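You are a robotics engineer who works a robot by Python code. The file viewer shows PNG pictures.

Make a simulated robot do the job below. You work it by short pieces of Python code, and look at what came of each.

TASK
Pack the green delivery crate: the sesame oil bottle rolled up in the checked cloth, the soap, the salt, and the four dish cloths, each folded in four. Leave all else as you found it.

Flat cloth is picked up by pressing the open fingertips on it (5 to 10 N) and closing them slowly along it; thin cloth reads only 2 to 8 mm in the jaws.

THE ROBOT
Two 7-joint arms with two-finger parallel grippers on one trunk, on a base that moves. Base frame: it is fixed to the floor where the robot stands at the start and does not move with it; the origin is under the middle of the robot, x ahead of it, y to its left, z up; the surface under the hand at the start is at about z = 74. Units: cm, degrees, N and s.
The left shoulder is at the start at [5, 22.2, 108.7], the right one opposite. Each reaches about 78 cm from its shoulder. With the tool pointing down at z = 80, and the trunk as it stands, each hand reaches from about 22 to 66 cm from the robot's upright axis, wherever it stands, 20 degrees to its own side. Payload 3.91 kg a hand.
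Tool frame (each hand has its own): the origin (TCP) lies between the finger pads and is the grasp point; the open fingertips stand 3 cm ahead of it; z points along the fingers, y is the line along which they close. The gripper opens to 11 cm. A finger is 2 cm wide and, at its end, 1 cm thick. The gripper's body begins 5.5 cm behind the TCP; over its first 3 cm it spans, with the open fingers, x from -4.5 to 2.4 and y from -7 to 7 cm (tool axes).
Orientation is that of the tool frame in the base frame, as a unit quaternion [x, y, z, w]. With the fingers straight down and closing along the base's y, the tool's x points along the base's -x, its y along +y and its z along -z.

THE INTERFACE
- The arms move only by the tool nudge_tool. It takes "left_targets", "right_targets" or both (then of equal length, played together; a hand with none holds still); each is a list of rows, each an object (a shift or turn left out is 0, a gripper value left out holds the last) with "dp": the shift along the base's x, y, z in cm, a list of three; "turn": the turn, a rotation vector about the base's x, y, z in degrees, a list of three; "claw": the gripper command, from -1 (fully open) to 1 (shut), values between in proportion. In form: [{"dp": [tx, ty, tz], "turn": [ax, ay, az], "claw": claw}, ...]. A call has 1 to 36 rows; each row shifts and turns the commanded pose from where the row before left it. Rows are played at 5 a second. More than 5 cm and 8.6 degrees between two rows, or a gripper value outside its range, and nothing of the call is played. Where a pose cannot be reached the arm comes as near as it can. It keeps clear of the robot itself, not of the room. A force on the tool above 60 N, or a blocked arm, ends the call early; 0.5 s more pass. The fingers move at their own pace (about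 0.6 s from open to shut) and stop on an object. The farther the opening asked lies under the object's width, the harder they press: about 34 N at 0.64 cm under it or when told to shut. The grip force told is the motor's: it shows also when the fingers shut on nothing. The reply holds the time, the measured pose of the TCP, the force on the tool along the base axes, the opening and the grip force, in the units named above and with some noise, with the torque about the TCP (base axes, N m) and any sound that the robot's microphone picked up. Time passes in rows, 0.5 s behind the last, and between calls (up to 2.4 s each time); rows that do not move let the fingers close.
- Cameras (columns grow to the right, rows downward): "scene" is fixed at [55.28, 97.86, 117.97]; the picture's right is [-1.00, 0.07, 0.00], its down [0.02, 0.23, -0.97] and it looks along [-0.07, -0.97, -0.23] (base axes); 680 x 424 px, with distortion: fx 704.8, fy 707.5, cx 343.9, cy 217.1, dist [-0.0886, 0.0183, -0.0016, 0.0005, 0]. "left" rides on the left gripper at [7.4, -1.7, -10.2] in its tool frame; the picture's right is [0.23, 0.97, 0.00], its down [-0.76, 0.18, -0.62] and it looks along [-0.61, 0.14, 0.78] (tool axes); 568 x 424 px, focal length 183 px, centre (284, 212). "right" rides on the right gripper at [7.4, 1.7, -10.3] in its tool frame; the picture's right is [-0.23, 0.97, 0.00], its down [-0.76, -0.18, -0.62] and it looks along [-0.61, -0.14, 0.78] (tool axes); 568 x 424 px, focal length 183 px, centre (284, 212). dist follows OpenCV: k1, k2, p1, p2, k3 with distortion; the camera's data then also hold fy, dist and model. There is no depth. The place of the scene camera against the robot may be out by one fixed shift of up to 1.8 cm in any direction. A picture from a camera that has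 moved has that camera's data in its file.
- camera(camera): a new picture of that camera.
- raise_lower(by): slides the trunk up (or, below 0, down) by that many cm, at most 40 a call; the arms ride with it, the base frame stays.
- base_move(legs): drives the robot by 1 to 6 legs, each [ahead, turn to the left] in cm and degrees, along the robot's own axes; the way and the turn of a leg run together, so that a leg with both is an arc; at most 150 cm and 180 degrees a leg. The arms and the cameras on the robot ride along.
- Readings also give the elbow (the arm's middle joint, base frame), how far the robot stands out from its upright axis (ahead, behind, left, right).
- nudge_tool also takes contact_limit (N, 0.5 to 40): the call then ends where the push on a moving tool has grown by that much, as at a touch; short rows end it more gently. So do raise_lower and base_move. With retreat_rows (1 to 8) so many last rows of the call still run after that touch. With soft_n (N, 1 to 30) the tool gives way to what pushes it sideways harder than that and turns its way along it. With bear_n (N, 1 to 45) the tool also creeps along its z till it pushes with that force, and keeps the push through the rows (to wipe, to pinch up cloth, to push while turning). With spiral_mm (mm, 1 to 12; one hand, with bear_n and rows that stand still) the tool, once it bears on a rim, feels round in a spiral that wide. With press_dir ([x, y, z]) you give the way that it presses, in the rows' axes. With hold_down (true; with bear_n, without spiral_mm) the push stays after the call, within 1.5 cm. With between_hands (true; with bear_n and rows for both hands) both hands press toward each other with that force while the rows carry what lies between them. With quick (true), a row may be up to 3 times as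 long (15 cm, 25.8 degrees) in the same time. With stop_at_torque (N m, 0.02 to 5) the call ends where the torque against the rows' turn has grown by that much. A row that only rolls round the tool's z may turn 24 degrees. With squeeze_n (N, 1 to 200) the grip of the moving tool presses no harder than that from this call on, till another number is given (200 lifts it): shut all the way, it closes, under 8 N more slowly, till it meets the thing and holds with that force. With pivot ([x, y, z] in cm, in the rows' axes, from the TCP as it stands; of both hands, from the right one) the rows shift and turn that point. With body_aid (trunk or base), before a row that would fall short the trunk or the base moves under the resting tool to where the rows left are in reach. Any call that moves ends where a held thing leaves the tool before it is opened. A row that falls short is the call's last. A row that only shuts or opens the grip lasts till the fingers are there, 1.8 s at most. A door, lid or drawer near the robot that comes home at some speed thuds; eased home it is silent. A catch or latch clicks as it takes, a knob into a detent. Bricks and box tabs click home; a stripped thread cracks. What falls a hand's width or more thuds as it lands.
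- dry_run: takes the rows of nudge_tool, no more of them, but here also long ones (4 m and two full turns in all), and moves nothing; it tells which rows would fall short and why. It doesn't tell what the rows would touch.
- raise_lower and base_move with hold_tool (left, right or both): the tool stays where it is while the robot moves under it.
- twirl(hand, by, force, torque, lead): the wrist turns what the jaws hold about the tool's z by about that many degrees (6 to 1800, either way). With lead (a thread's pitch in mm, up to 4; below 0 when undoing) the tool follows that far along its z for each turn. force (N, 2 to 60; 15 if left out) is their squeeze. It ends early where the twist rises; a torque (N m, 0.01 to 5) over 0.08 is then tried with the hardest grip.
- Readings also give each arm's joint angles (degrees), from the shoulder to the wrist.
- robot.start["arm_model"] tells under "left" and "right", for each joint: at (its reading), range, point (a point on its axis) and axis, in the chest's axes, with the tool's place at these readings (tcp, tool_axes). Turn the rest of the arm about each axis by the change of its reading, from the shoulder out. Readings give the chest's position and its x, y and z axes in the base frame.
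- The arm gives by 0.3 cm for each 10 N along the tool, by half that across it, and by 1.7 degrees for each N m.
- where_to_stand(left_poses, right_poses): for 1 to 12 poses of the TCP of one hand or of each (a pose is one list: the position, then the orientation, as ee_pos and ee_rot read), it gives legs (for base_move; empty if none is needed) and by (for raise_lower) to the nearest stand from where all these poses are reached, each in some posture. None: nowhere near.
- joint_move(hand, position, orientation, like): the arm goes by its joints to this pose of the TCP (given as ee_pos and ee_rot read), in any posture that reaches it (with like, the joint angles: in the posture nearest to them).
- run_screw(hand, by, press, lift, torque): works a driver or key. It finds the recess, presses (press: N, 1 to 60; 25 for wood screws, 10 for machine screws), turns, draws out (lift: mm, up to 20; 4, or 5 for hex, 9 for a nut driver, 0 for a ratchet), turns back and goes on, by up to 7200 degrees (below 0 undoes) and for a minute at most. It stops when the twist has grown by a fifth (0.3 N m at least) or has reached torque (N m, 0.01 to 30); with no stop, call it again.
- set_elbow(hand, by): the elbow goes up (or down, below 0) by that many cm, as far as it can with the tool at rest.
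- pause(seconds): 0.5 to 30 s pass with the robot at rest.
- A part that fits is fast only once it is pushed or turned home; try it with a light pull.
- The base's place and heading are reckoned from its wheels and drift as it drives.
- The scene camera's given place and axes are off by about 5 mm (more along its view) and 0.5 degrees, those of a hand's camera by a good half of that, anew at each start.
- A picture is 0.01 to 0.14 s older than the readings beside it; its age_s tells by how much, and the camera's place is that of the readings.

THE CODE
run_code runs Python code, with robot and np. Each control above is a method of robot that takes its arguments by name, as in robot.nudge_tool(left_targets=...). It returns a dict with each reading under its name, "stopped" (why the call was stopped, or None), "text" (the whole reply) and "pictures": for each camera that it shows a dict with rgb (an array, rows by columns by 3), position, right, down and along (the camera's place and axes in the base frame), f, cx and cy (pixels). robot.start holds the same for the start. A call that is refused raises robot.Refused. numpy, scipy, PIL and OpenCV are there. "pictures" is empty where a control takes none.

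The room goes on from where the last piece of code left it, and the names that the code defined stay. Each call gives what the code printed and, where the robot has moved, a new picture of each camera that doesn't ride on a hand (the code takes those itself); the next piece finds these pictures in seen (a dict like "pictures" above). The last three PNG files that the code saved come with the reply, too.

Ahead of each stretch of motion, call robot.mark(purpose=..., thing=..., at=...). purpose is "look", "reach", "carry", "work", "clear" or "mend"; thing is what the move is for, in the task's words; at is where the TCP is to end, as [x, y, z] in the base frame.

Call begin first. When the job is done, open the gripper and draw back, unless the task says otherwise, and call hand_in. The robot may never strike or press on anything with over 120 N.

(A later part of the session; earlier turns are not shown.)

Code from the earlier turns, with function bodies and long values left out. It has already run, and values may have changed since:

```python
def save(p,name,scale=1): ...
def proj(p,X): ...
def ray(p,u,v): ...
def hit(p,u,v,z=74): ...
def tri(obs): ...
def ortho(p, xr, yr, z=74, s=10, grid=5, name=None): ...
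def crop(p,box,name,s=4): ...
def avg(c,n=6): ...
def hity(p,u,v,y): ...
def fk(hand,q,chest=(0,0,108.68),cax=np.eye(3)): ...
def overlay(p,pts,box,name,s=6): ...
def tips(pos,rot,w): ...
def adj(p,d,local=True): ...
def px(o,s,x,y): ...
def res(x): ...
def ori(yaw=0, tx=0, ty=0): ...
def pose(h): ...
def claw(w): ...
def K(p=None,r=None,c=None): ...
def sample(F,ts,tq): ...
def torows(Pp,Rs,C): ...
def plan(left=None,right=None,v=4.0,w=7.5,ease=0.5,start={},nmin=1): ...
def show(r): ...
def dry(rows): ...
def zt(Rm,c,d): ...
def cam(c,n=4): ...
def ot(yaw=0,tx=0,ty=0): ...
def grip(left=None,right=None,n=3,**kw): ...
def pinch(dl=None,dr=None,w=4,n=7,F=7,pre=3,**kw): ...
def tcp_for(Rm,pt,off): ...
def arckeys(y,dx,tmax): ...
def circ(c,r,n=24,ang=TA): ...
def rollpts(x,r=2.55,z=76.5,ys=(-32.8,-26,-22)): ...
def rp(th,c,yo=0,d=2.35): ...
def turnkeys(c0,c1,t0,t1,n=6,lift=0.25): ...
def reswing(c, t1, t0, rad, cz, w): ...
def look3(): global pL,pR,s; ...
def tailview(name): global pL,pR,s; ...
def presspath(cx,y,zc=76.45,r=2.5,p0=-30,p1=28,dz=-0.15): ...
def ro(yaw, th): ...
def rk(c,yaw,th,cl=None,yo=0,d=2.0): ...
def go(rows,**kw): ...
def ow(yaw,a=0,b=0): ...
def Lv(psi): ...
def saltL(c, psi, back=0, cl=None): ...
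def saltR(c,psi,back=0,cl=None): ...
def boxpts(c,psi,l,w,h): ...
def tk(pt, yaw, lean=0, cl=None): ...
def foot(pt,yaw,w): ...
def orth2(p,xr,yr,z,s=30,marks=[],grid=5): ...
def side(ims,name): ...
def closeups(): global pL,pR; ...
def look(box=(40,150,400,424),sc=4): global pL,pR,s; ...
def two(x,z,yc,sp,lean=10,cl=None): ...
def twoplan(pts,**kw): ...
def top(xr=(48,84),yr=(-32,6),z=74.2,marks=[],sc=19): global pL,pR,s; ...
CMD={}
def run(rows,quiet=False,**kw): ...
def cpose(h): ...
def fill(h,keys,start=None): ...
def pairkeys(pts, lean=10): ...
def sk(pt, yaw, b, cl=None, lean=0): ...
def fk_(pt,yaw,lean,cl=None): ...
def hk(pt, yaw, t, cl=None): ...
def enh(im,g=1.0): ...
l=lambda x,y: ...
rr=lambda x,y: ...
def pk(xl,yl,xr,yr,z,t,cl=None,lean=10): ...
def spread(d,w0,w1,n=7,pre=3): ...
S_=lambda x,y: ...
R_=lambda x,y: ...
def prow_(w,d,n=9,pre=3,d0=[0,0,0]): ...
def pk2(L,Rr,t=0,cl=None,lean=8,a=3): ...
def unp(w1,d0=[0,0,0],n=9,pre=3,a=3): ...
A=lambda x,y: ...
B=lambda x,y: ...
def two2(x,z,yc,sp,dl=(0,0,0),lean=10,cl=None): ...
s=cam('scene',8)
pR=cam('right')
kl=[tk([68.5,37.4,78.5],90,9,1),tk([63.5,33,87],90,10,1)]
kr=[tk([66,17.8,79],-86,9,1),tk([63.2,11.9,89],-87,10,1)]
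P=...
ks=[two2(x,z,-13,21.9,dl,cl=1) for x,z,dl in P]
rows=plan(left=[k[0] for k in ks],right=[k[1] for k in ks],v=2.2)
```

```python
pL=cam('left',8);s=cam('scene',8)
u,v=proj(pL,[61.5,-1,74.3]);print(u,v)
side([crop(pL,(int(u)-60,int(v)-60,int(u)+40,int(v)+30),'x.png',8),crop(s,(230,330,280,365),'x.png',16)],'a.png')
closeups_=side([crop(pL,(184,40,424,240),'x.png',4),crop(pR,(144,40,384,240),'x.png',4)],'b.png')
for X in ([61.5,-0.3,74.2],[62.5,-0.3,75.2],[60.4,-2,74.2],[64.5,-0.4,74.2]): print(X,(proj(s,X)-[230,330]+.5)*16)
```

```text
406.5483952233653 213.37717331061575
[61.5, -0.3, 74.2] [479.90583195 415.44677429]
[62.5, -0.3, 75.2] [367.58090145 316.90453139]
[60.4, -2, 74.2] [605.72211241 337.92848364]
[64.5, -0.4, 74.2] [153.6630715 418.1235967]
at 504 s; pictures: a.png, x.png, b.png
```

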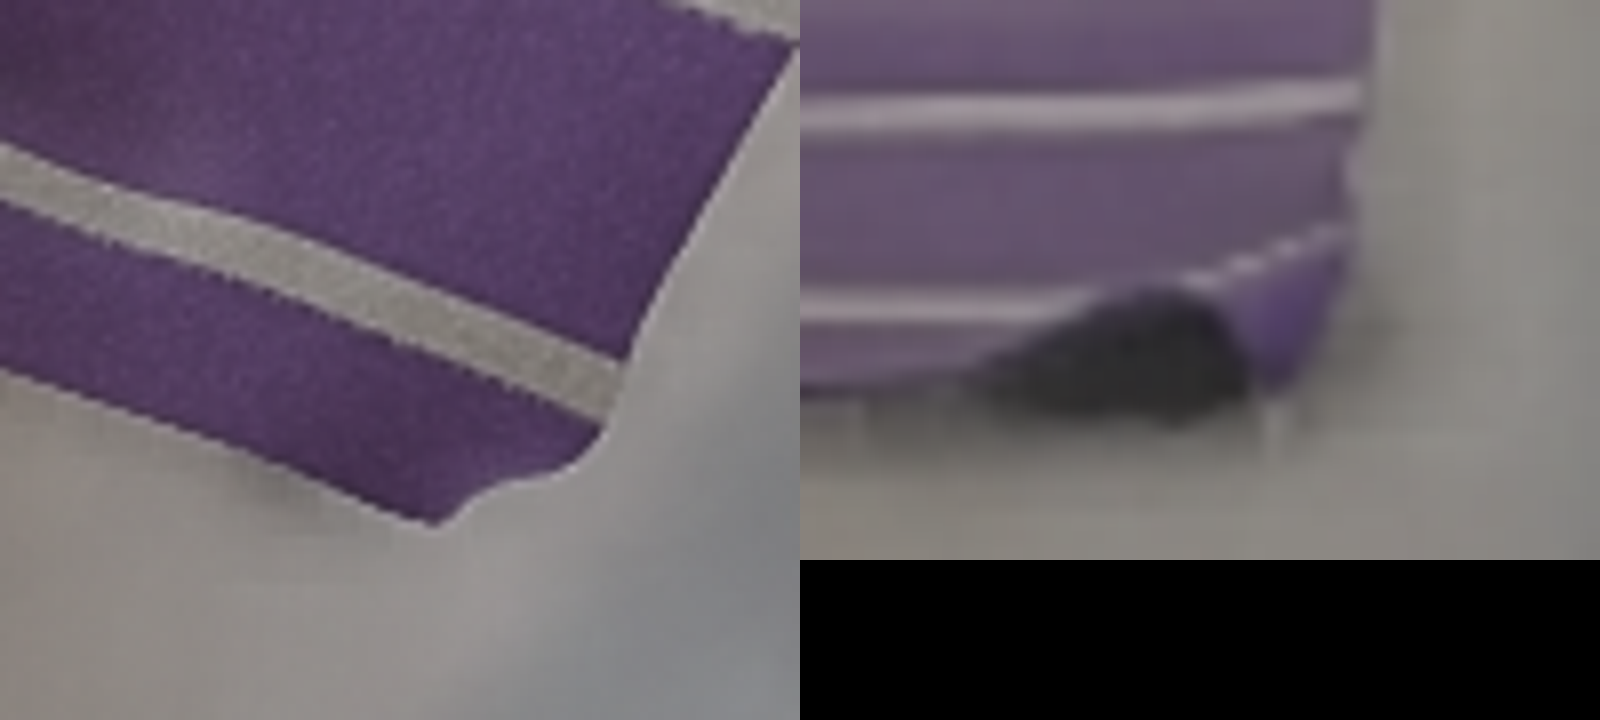

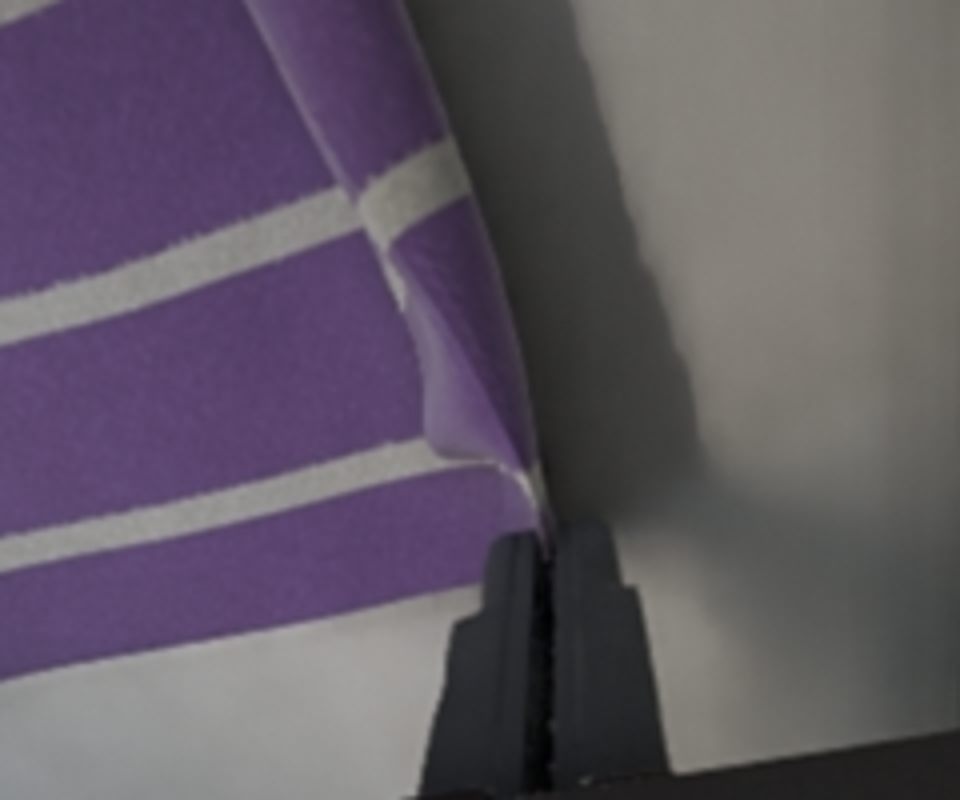

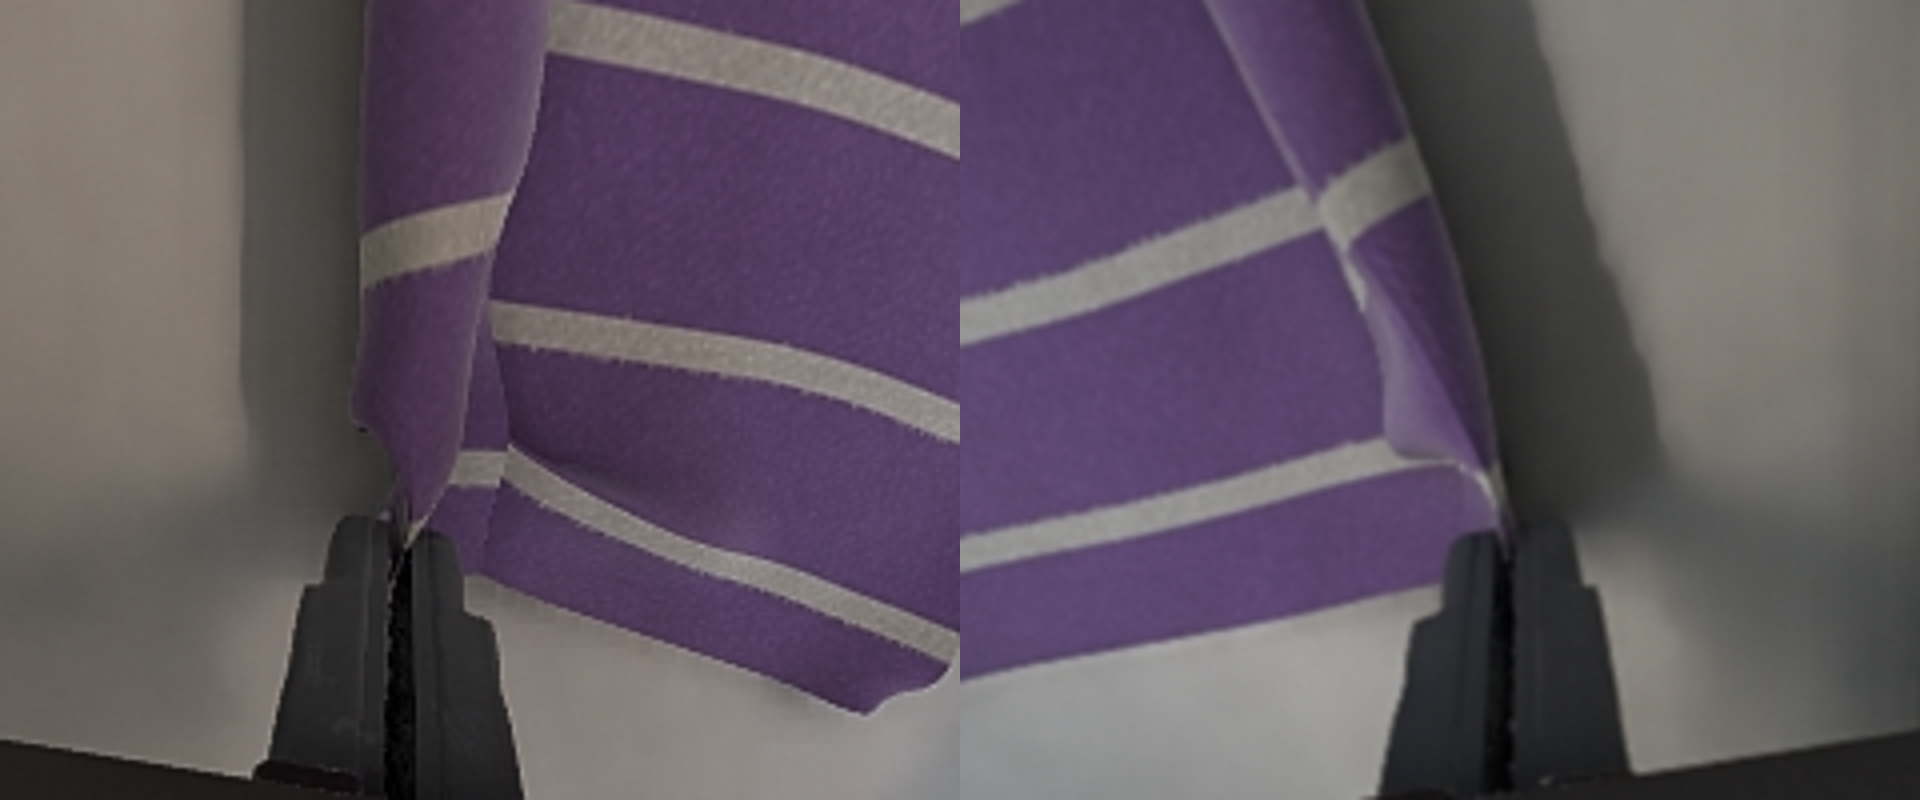

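```python
robot.mark(purpose="work",thing="first fold of the purple dish cloth",at=[68,-13.5,77.6])
KK=[((73.8,-2.2,79.0),(76.5,-24.1,80),6),((70.2,-2.3,79.4),(70,-24.3,80.3),14),((67.4,-2.4,78.4),(64.6,-24.5,78.6),18),((68.3,-2.4,76.5),(65,-24.6,76.6),12),((69.7,-2.4,75.1),(66.3,-24.6,75.0),0)]
ks=[pk2(a,b,t,1,8,2) for a,b,t in KK]
rows=plan(left=[k[0] for k in ks],right=[k[1] for k in ks],v=[2,2,1.8,1.1,0.9],w=5)
r=go(rows)
top((54,80),(-30,4),74.3,sc=24)
side([crop(pL,(184,40,424,240),'x.png',4),crop(pR,(144,40,384,240),'x.png',4)],'b.png')
crop(s,(150,270,290,370),'c.png',8);side([orth2(pL,(54,80),(-20,4),74.3,30),orth2(pR,(54,80),(-30,-6),74.3,30)],'a.png')
```

```text
14 rows: every row is in reach
t 507.6 stopped=None
 l p[69.66, -1.92, 78.14] z[ 0.01 -0.15 -0.99] x[ 0.04 -0.99  0.15] F[0.1, -0.4, -1.0] w0.25 g34 q[88, 10, -111, 85, -88, 61, -15] el[60.3, 26.2, 107.3]
 r p[66.35, -25.0, 78.05] z[-0.    0.14 -0.99] x[-0.03  0.99  0.14] F[1.4, 1.2, 1.8] w0.25 g16 q[65, 61, -83, 108, -100, 74, -46] el[45.8, -47.1, 102.6]
 base [26.02, 0.07, 0.2] chest [25.9, 0.19, 109.11] 
 left joints allow a turn about the tool's z of: [150.0, -190.0] | right joints allow a turn about the tool's z of: [220.0, -120.0]
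at 508 s; pictures: scene, b.png, c.png, a.png
```

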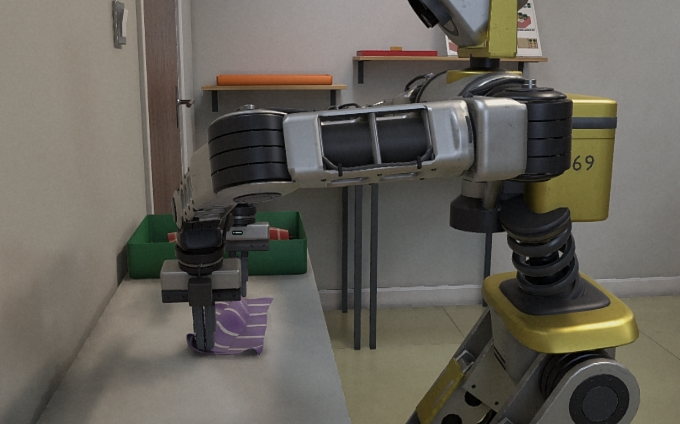

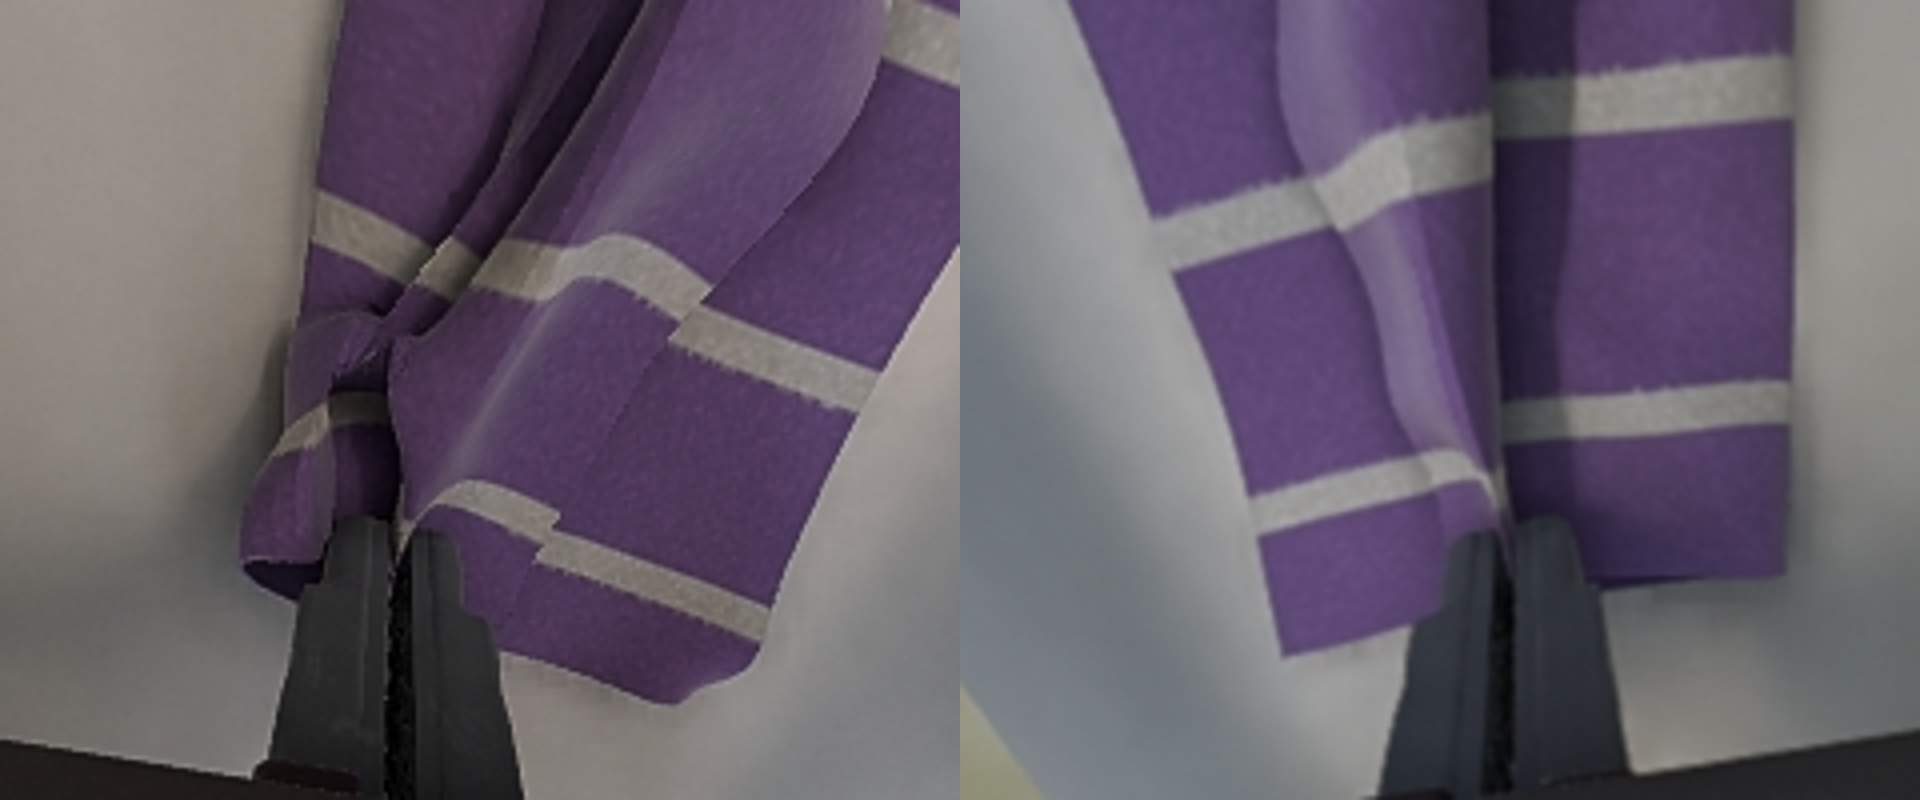

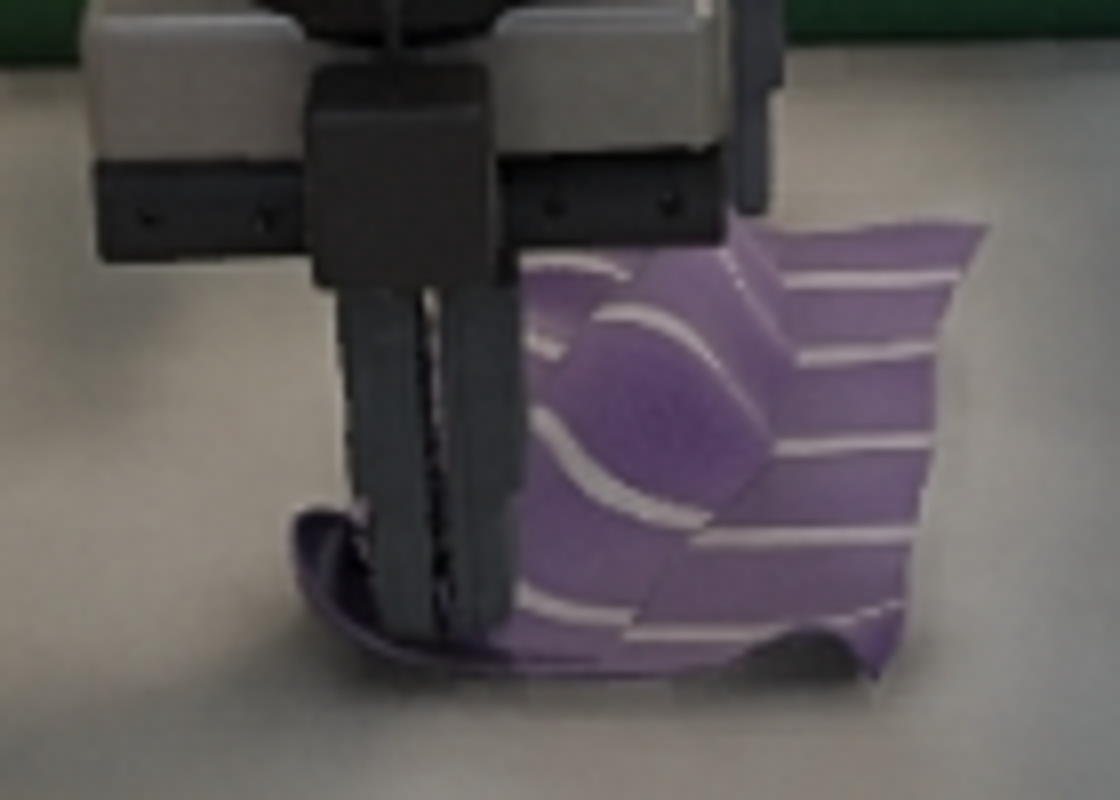

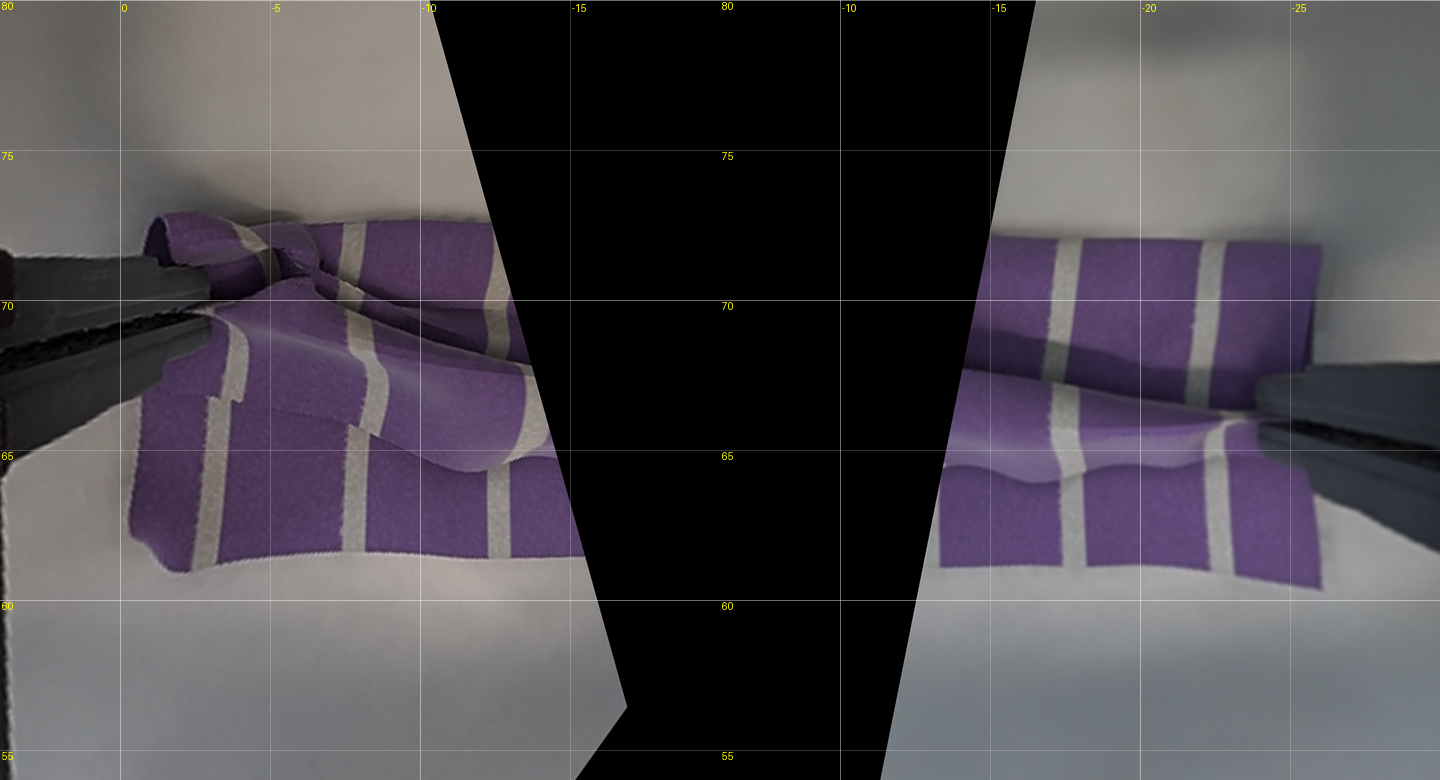

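```python
r=run({'left':unp(5.6,[0,0,-0.55],n=9,a=2),'right':unp(4.4,[0,0,-0.5],n=9,a=2)},bear_n=6)
for h in('left','right'):
    p,o=pose(h); CMD[h]=(p-[0,0,0.2],o)
pR=cam('right');pL=cam('left');s=cam('scene')
crop(s,(150,270,290,370),'c.png',8);side([orth2(pL,(54,80),(-20,4),74.3,30),orth2(pR,(54,80),(-30,-6),74.3,30)],'a.png')
```

```text
t 510.4 stopped=None
 l p[67.08, -2.18, 77.34] z[ 0.01 -0.14 -0.99] x[ 0.04 -0.99  0.14] F[2.2, -1.2, 7.3] w5.62 g0 q[88, 11, -112, 90, -91, 60, -9] el[60.3, 26.3, 107.2]
 r p[64.2, -24.99, 77.32] z[ 0.    0.14 -0.99] x[-0.03  0.99  0.14] F[0.7, -0.3, 4.4] w4.43 g0 q[63, 64, -84, 112, -102, 72, -44] el[44.5, -47.8, 102.6]
 base [26.02, 0.07, 0.2] chest [25.85, 0.2, 109.11] 
 left joints allow a turn about the tool's z of: [160.0, -180.0] | right joints allow a turn about the tool's z of: [210.0, -130.0]
at 510 s; pictures: scene, c.png, a.png
```

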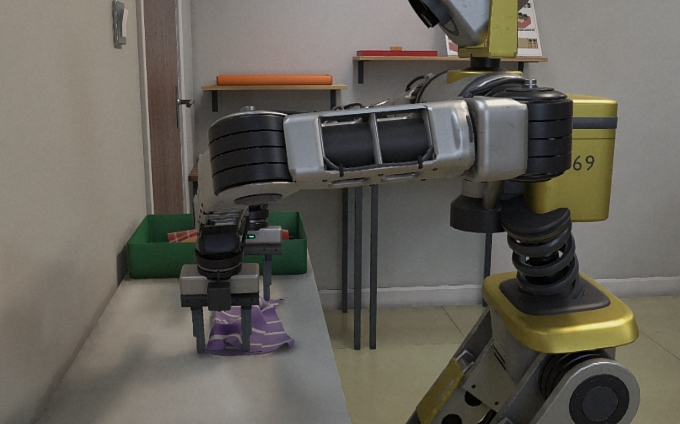

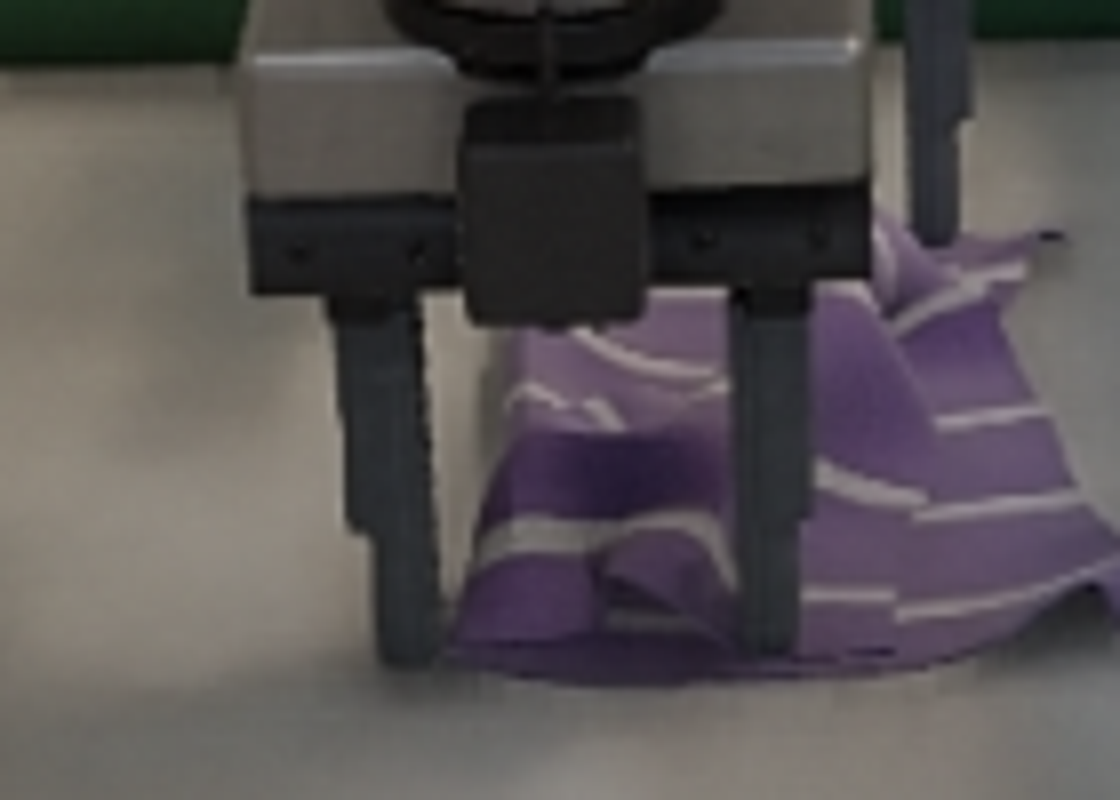

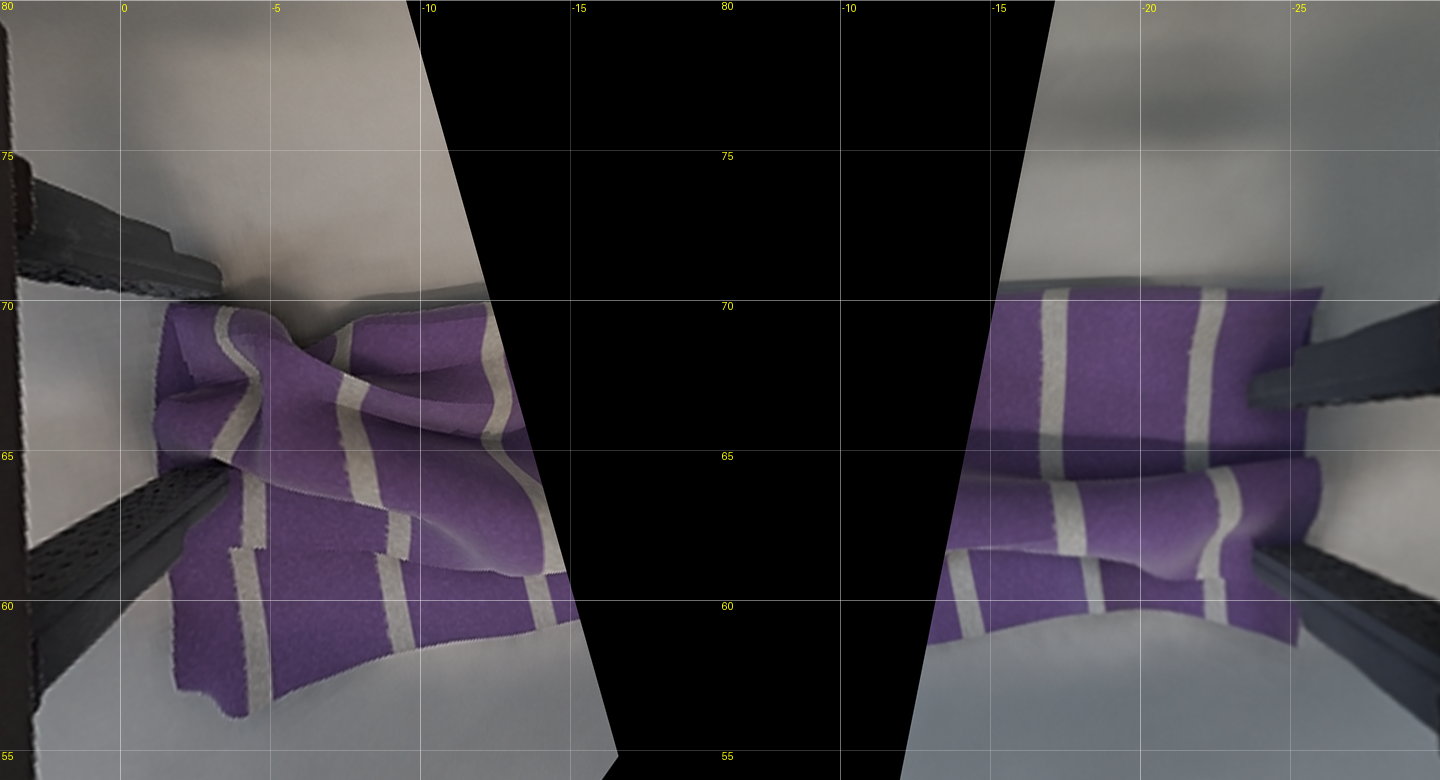

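```python
robot.mark(purpose="mend",thing="smooth the ridge out of the purple cloth's top layer",at=[65.8,-2.2,80.5])
a,b=pk2((66,-2.7,78),(63.7,-24.6,77.6),0,None,8,2)
rows=plan(left=[K(pose('left')[0]+[0,0,1.5],pose('left')[1],claw(5.6)),(a[0],a[1],claw(5))],right=[K(pose('right')[0]+[0,0,1.5],pose('right')[1],claw(4.4)),(b[0],b[1],claw(4))],v=1.2)
r=go(rows)
pR=cam('right',8);pL=cam('left',8);s=cam('scene',8)
crop(s,(170,280,310,370),'c.png',9);side([orth2(pL,(53,75),(-20,3),74.3,34),orth2(pR,(53,75),(-30,-8),74.3,34)],'a.png')
```

```text
5 rows: every row is in reach
t 511.8 stopped=None
 l p[65.83, -2.16, 80.88] z[ 0.01 -0.14 -0.99] x[ 0.04 -0.99  0.14] F[0.4, -1.6, -1.7] w5.04 g0 q[92, 12, -110, 96, -90, 62, -6] el[60.2, 27.2, 109.3]
 r p[63.65, -25.03, 80.55] z[-0.01  0.14 -0.99] x[-0.03  0.99  0.14] F[-0.4, -0.7, 1.6] w4.14 g0 q[66, 66, -81, 116, -99, 76, -43] el[44.1, -48.3, 103.7]
 base [26.02, 0.07, 0.2] chest [25.9, 0.19, 109.11] 
 left joints allow a turn about the tool's z of: [160.0, -180.0] | right joints allow a turn about the tool's z of: [210.0, -130.0]
at 512 s; pictures: scene, c.png, a.png
```

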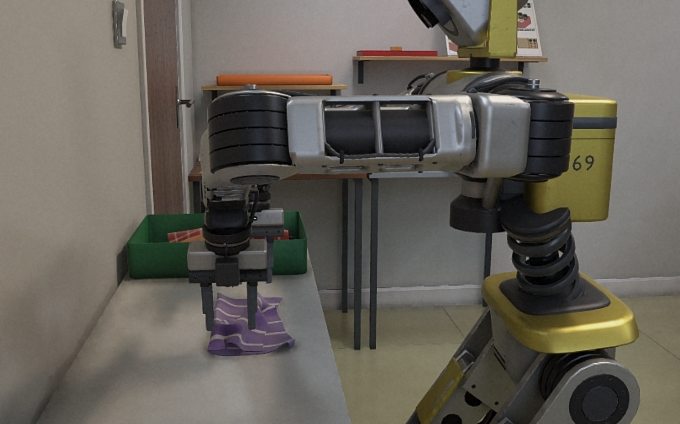

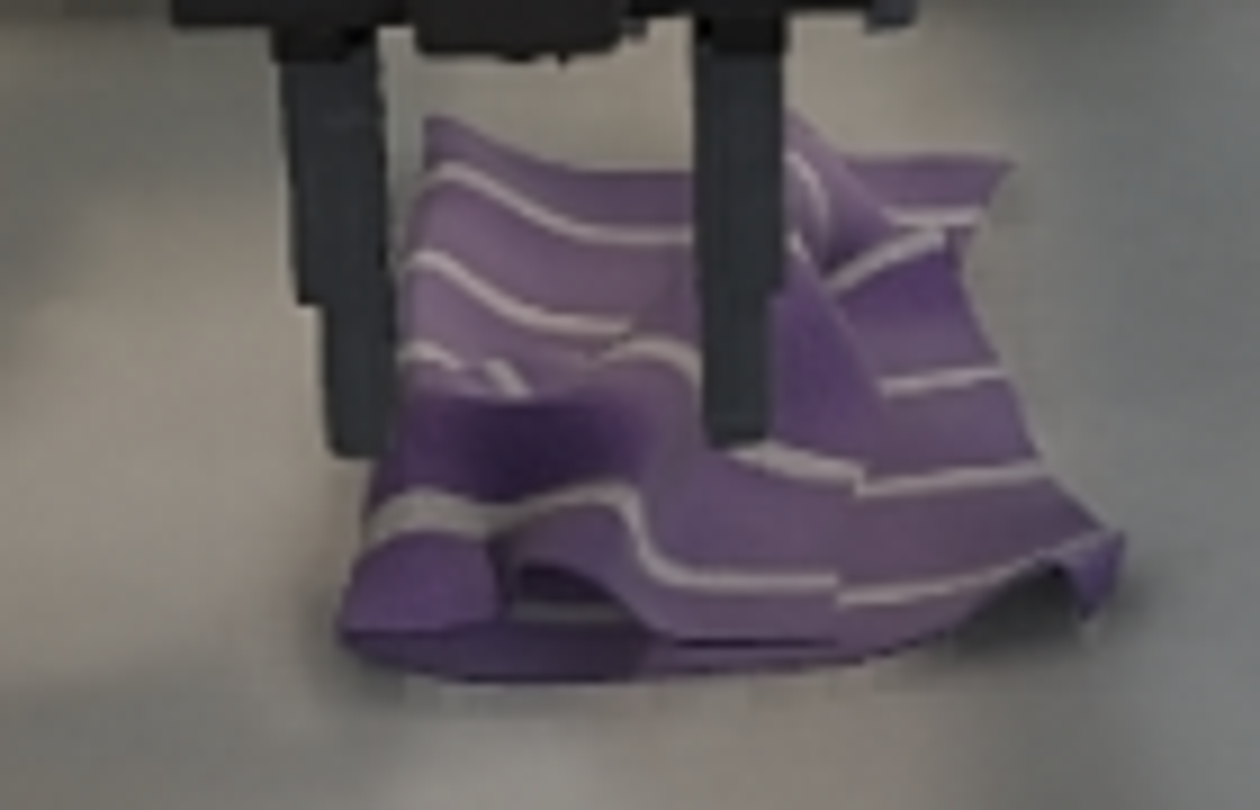

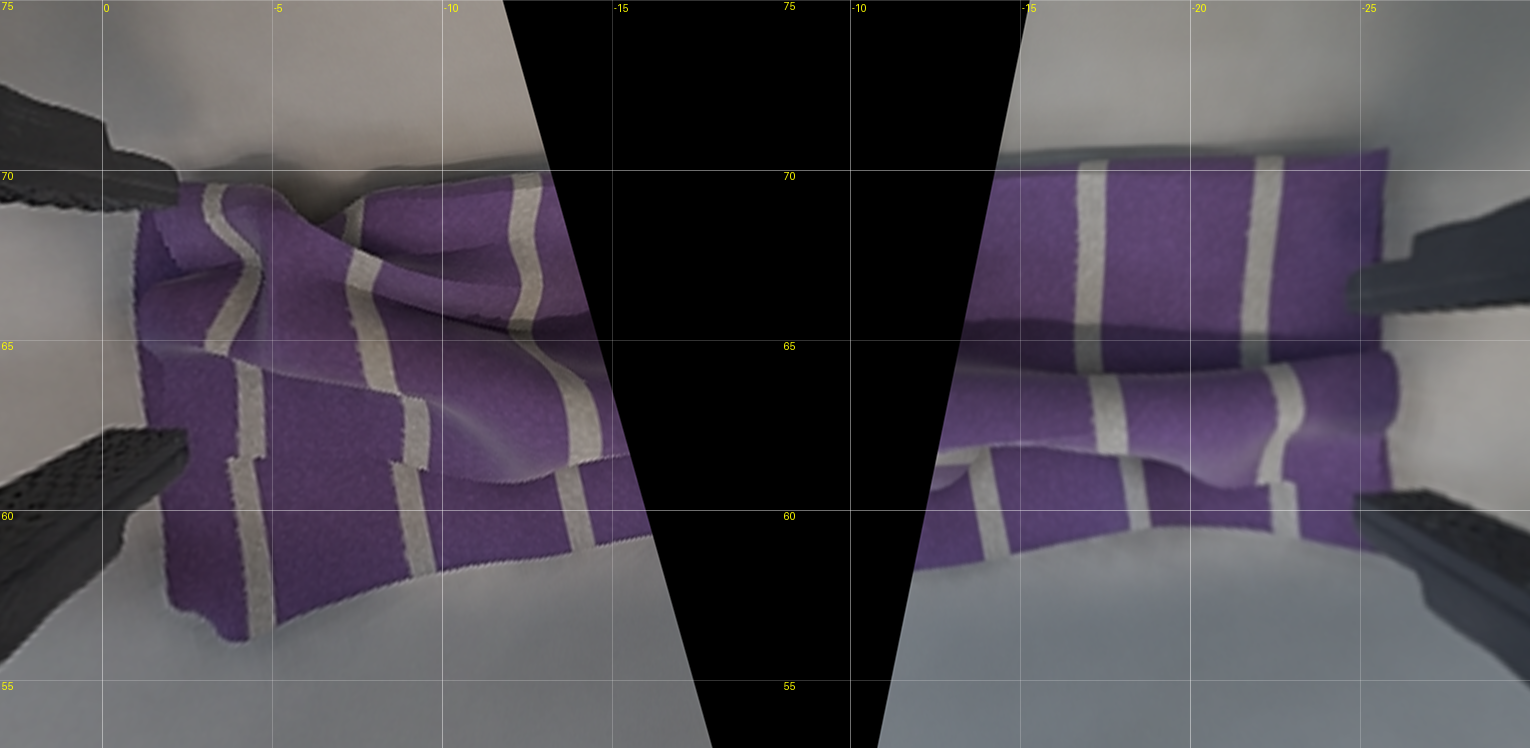

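```python
aL=11; lnL=18
far=np.array([68.2,-1.35,0]); wL=4.8
cL=far-(wL/2+0.5)*Lv(aL)-0.95*Lv(aL+90)
wR=4.4; cR=np.array([64.0,-24.75,0])
def kL(z,w=wL): return sk(cL+[0,0,z+np.sin(np.radians(lnL))],90+aL,1.6,claw(w),lnL)
def kR(z,w=wR): return sk(cR+[0,0,z+np.sin(np.radians(8))],-88,-0.5,claw(w),8)
print(kL(74.4)[1].as_matrix()[:,1],kR(74.4)[1].as_matrix()[:,1])
rows=plan(left=[kL(76.8),kL(74.45)],right=[kR(76.5),kR(74.5)],v=[0.8,1.0],w=5)
r=go(rows)
print([np.round(pose(h)[1].as_matrix()[:,1],4) for h in('left','right')])
pR=cam('right');pL=cam('left');s=cam('scene')
crop(s,(170,280,310,370),'c.png',9);side([orth2(pL,(53,75),(-20,3),74.3,34),orth2(pR,(53,75),(-30,-8),74.3,34)],'a.png')
```

```text
[-0.98289081 -0.18226487  0.02655506] [ 0.99931039  0.03611193 -0.00864161]
6 rows: every row is in reach
t 513.4 stopped=None
 l p[65.43, -1.99, 77.55] z[ 0.03 -0.3  -0.95] x[ 0.18 -0.94  0.3 ] F[0.1, -1.7, -0.5] w4.75 g0 q[86, 18, -111, 99, -97, 51, 2] el[59.5, 30.1, 106.2]
 r p[64.03, -25.16, 77.61] z[-0.02  0.14 -0.99] x[-0.04  0.99  0.14] F[-0.3, -0.8, 2.8] w4.43 g0 q[63, 64, -83, 112, -101, 73, -45] el[44.5, -47.8, 102.6]
 base [26.02, 0.07, 0.2] chest [25.9, 0.19, 109.11] 
 left joints allow a turn about the tool's z of: [170.0, -170.0] | right joints allow a turn about the tool's z of: [220.0, -120.0]
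[array([-0.9836, -0.1778,  0.0294]), array([ 0.9991,  0.0405, -0.0114])]
at 513 s; pictures: scene, c.png, a.png
```

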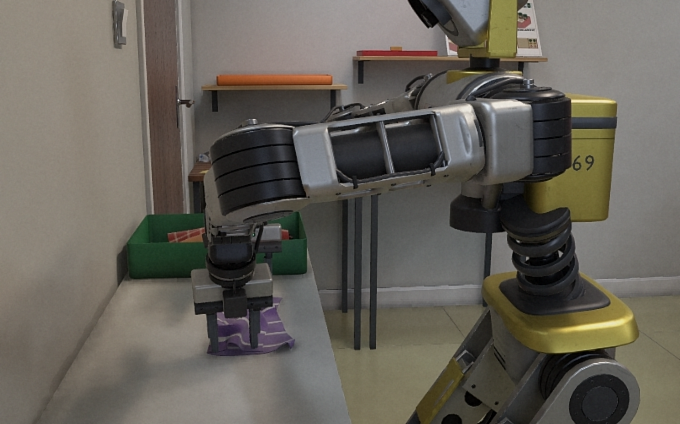

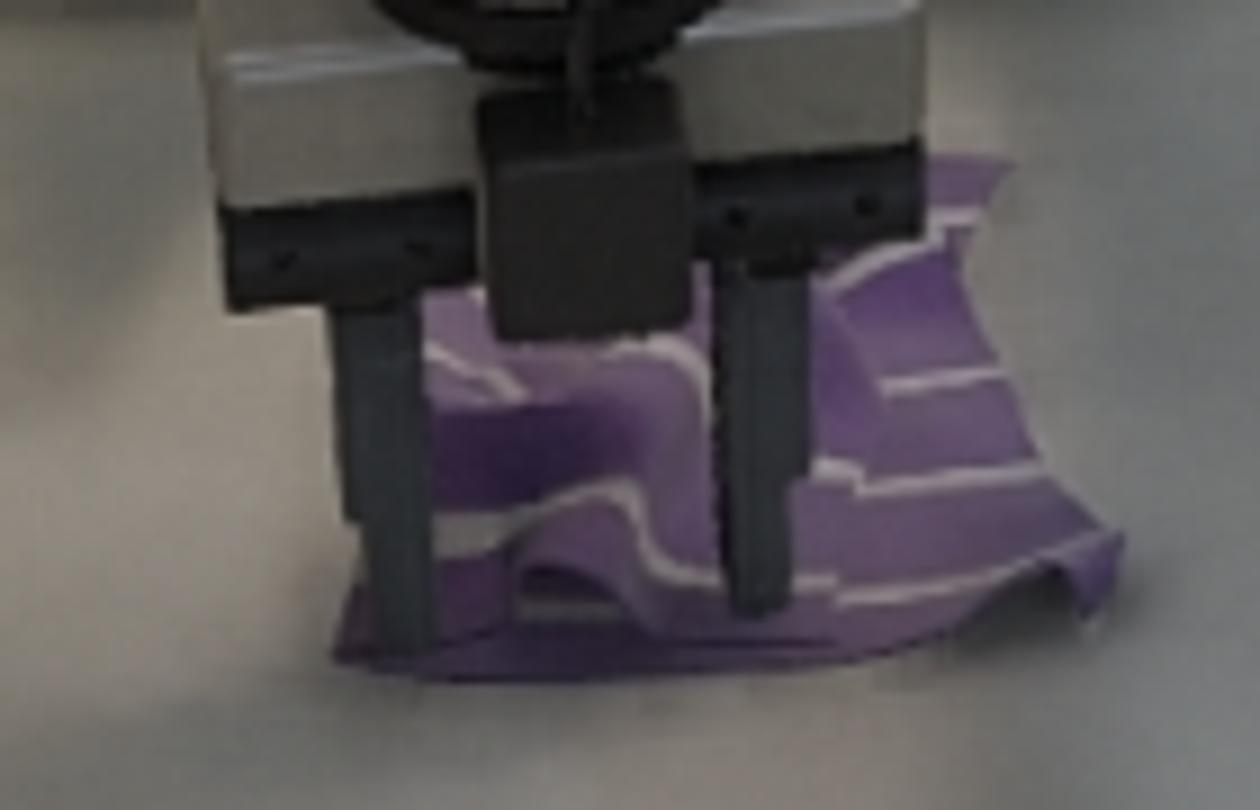

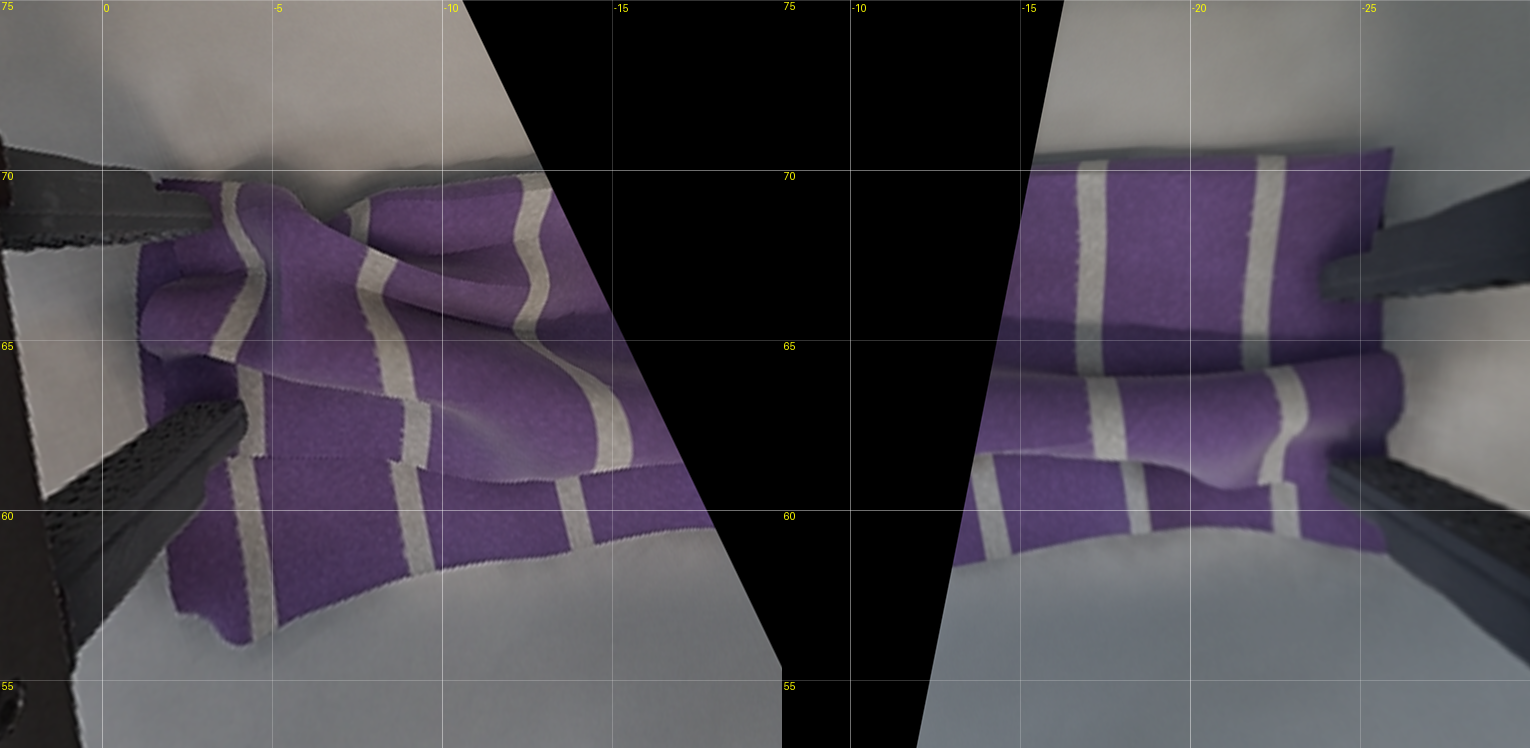

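```python
n=6
L=spread(-1.25*Lv(aL),4.8,7.3,n=n,pre=4); Rr=spread(-1.15*Lv(2),4.4,6.7,n=n,pre=4)
L[0]={'dp':[0,0,-0.25],'claw':claw(4.8)}; Rr[0]={'dp':[0,0,-0.3],'claw':claw(4.4)}
r=run({'left':L,'right':Rr},bear_n=14)
for h in('left','right'):
    p,o=pose(h); CMD[h]=(p-[0,0,0.35],o)
print([np.round(pose(h)[1].as_matrix()[:,1],4) for h in('left','right')],r['left_moment'],r['right_moment'])
pR=cam('right');pL=cam('left');s=cam('scene')
crop(s,(170,280,310,370),'c.png',9);side([orth2(pL,(53,75),(-20,3),74.3,34),orth2(pR,(53,75),(-30,-8),74.3,34)],'a.png')
```

```text
t 515.7 stopped=None
 l p[64.63, -2.44, 77.37] z[ 0.04 -0.32 -0.95] x[ 0.18 -0.93  0.32] F[3.7, -0.2, 14.5] w7.27 g0 q[85, 18, -111, 100, -100, 50, 6] el[59.5, 30.0, 106.0]
 r p[63.19, -25.11, 77.26] z[-0.    0.14 -0.99] x[-0.04  0.99  0.14] F[3.1, -1.2, 13.8] w6.66 g0 q[62, 65, -83, 114, -103, 72, -44] el[43.9, -48.1, 102.6]
 base [26.02, 0.07, 0.2] chest [25.81, 0.24, 109.12] 
 left joints allow a turn about the tool's z of: [180.0, -170.0] | right joints allow a turn about the tool's z of: [210.0, -130.0]
[array([-0.9835, -0.1803,  0.014 ]), array([0.9993, 0.038 , 0.0041])] [0.33, -0.41, 0.21] [0.03, -0.08, -0.32]
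at 516 s; pictures: scene, c.png, a.png
```

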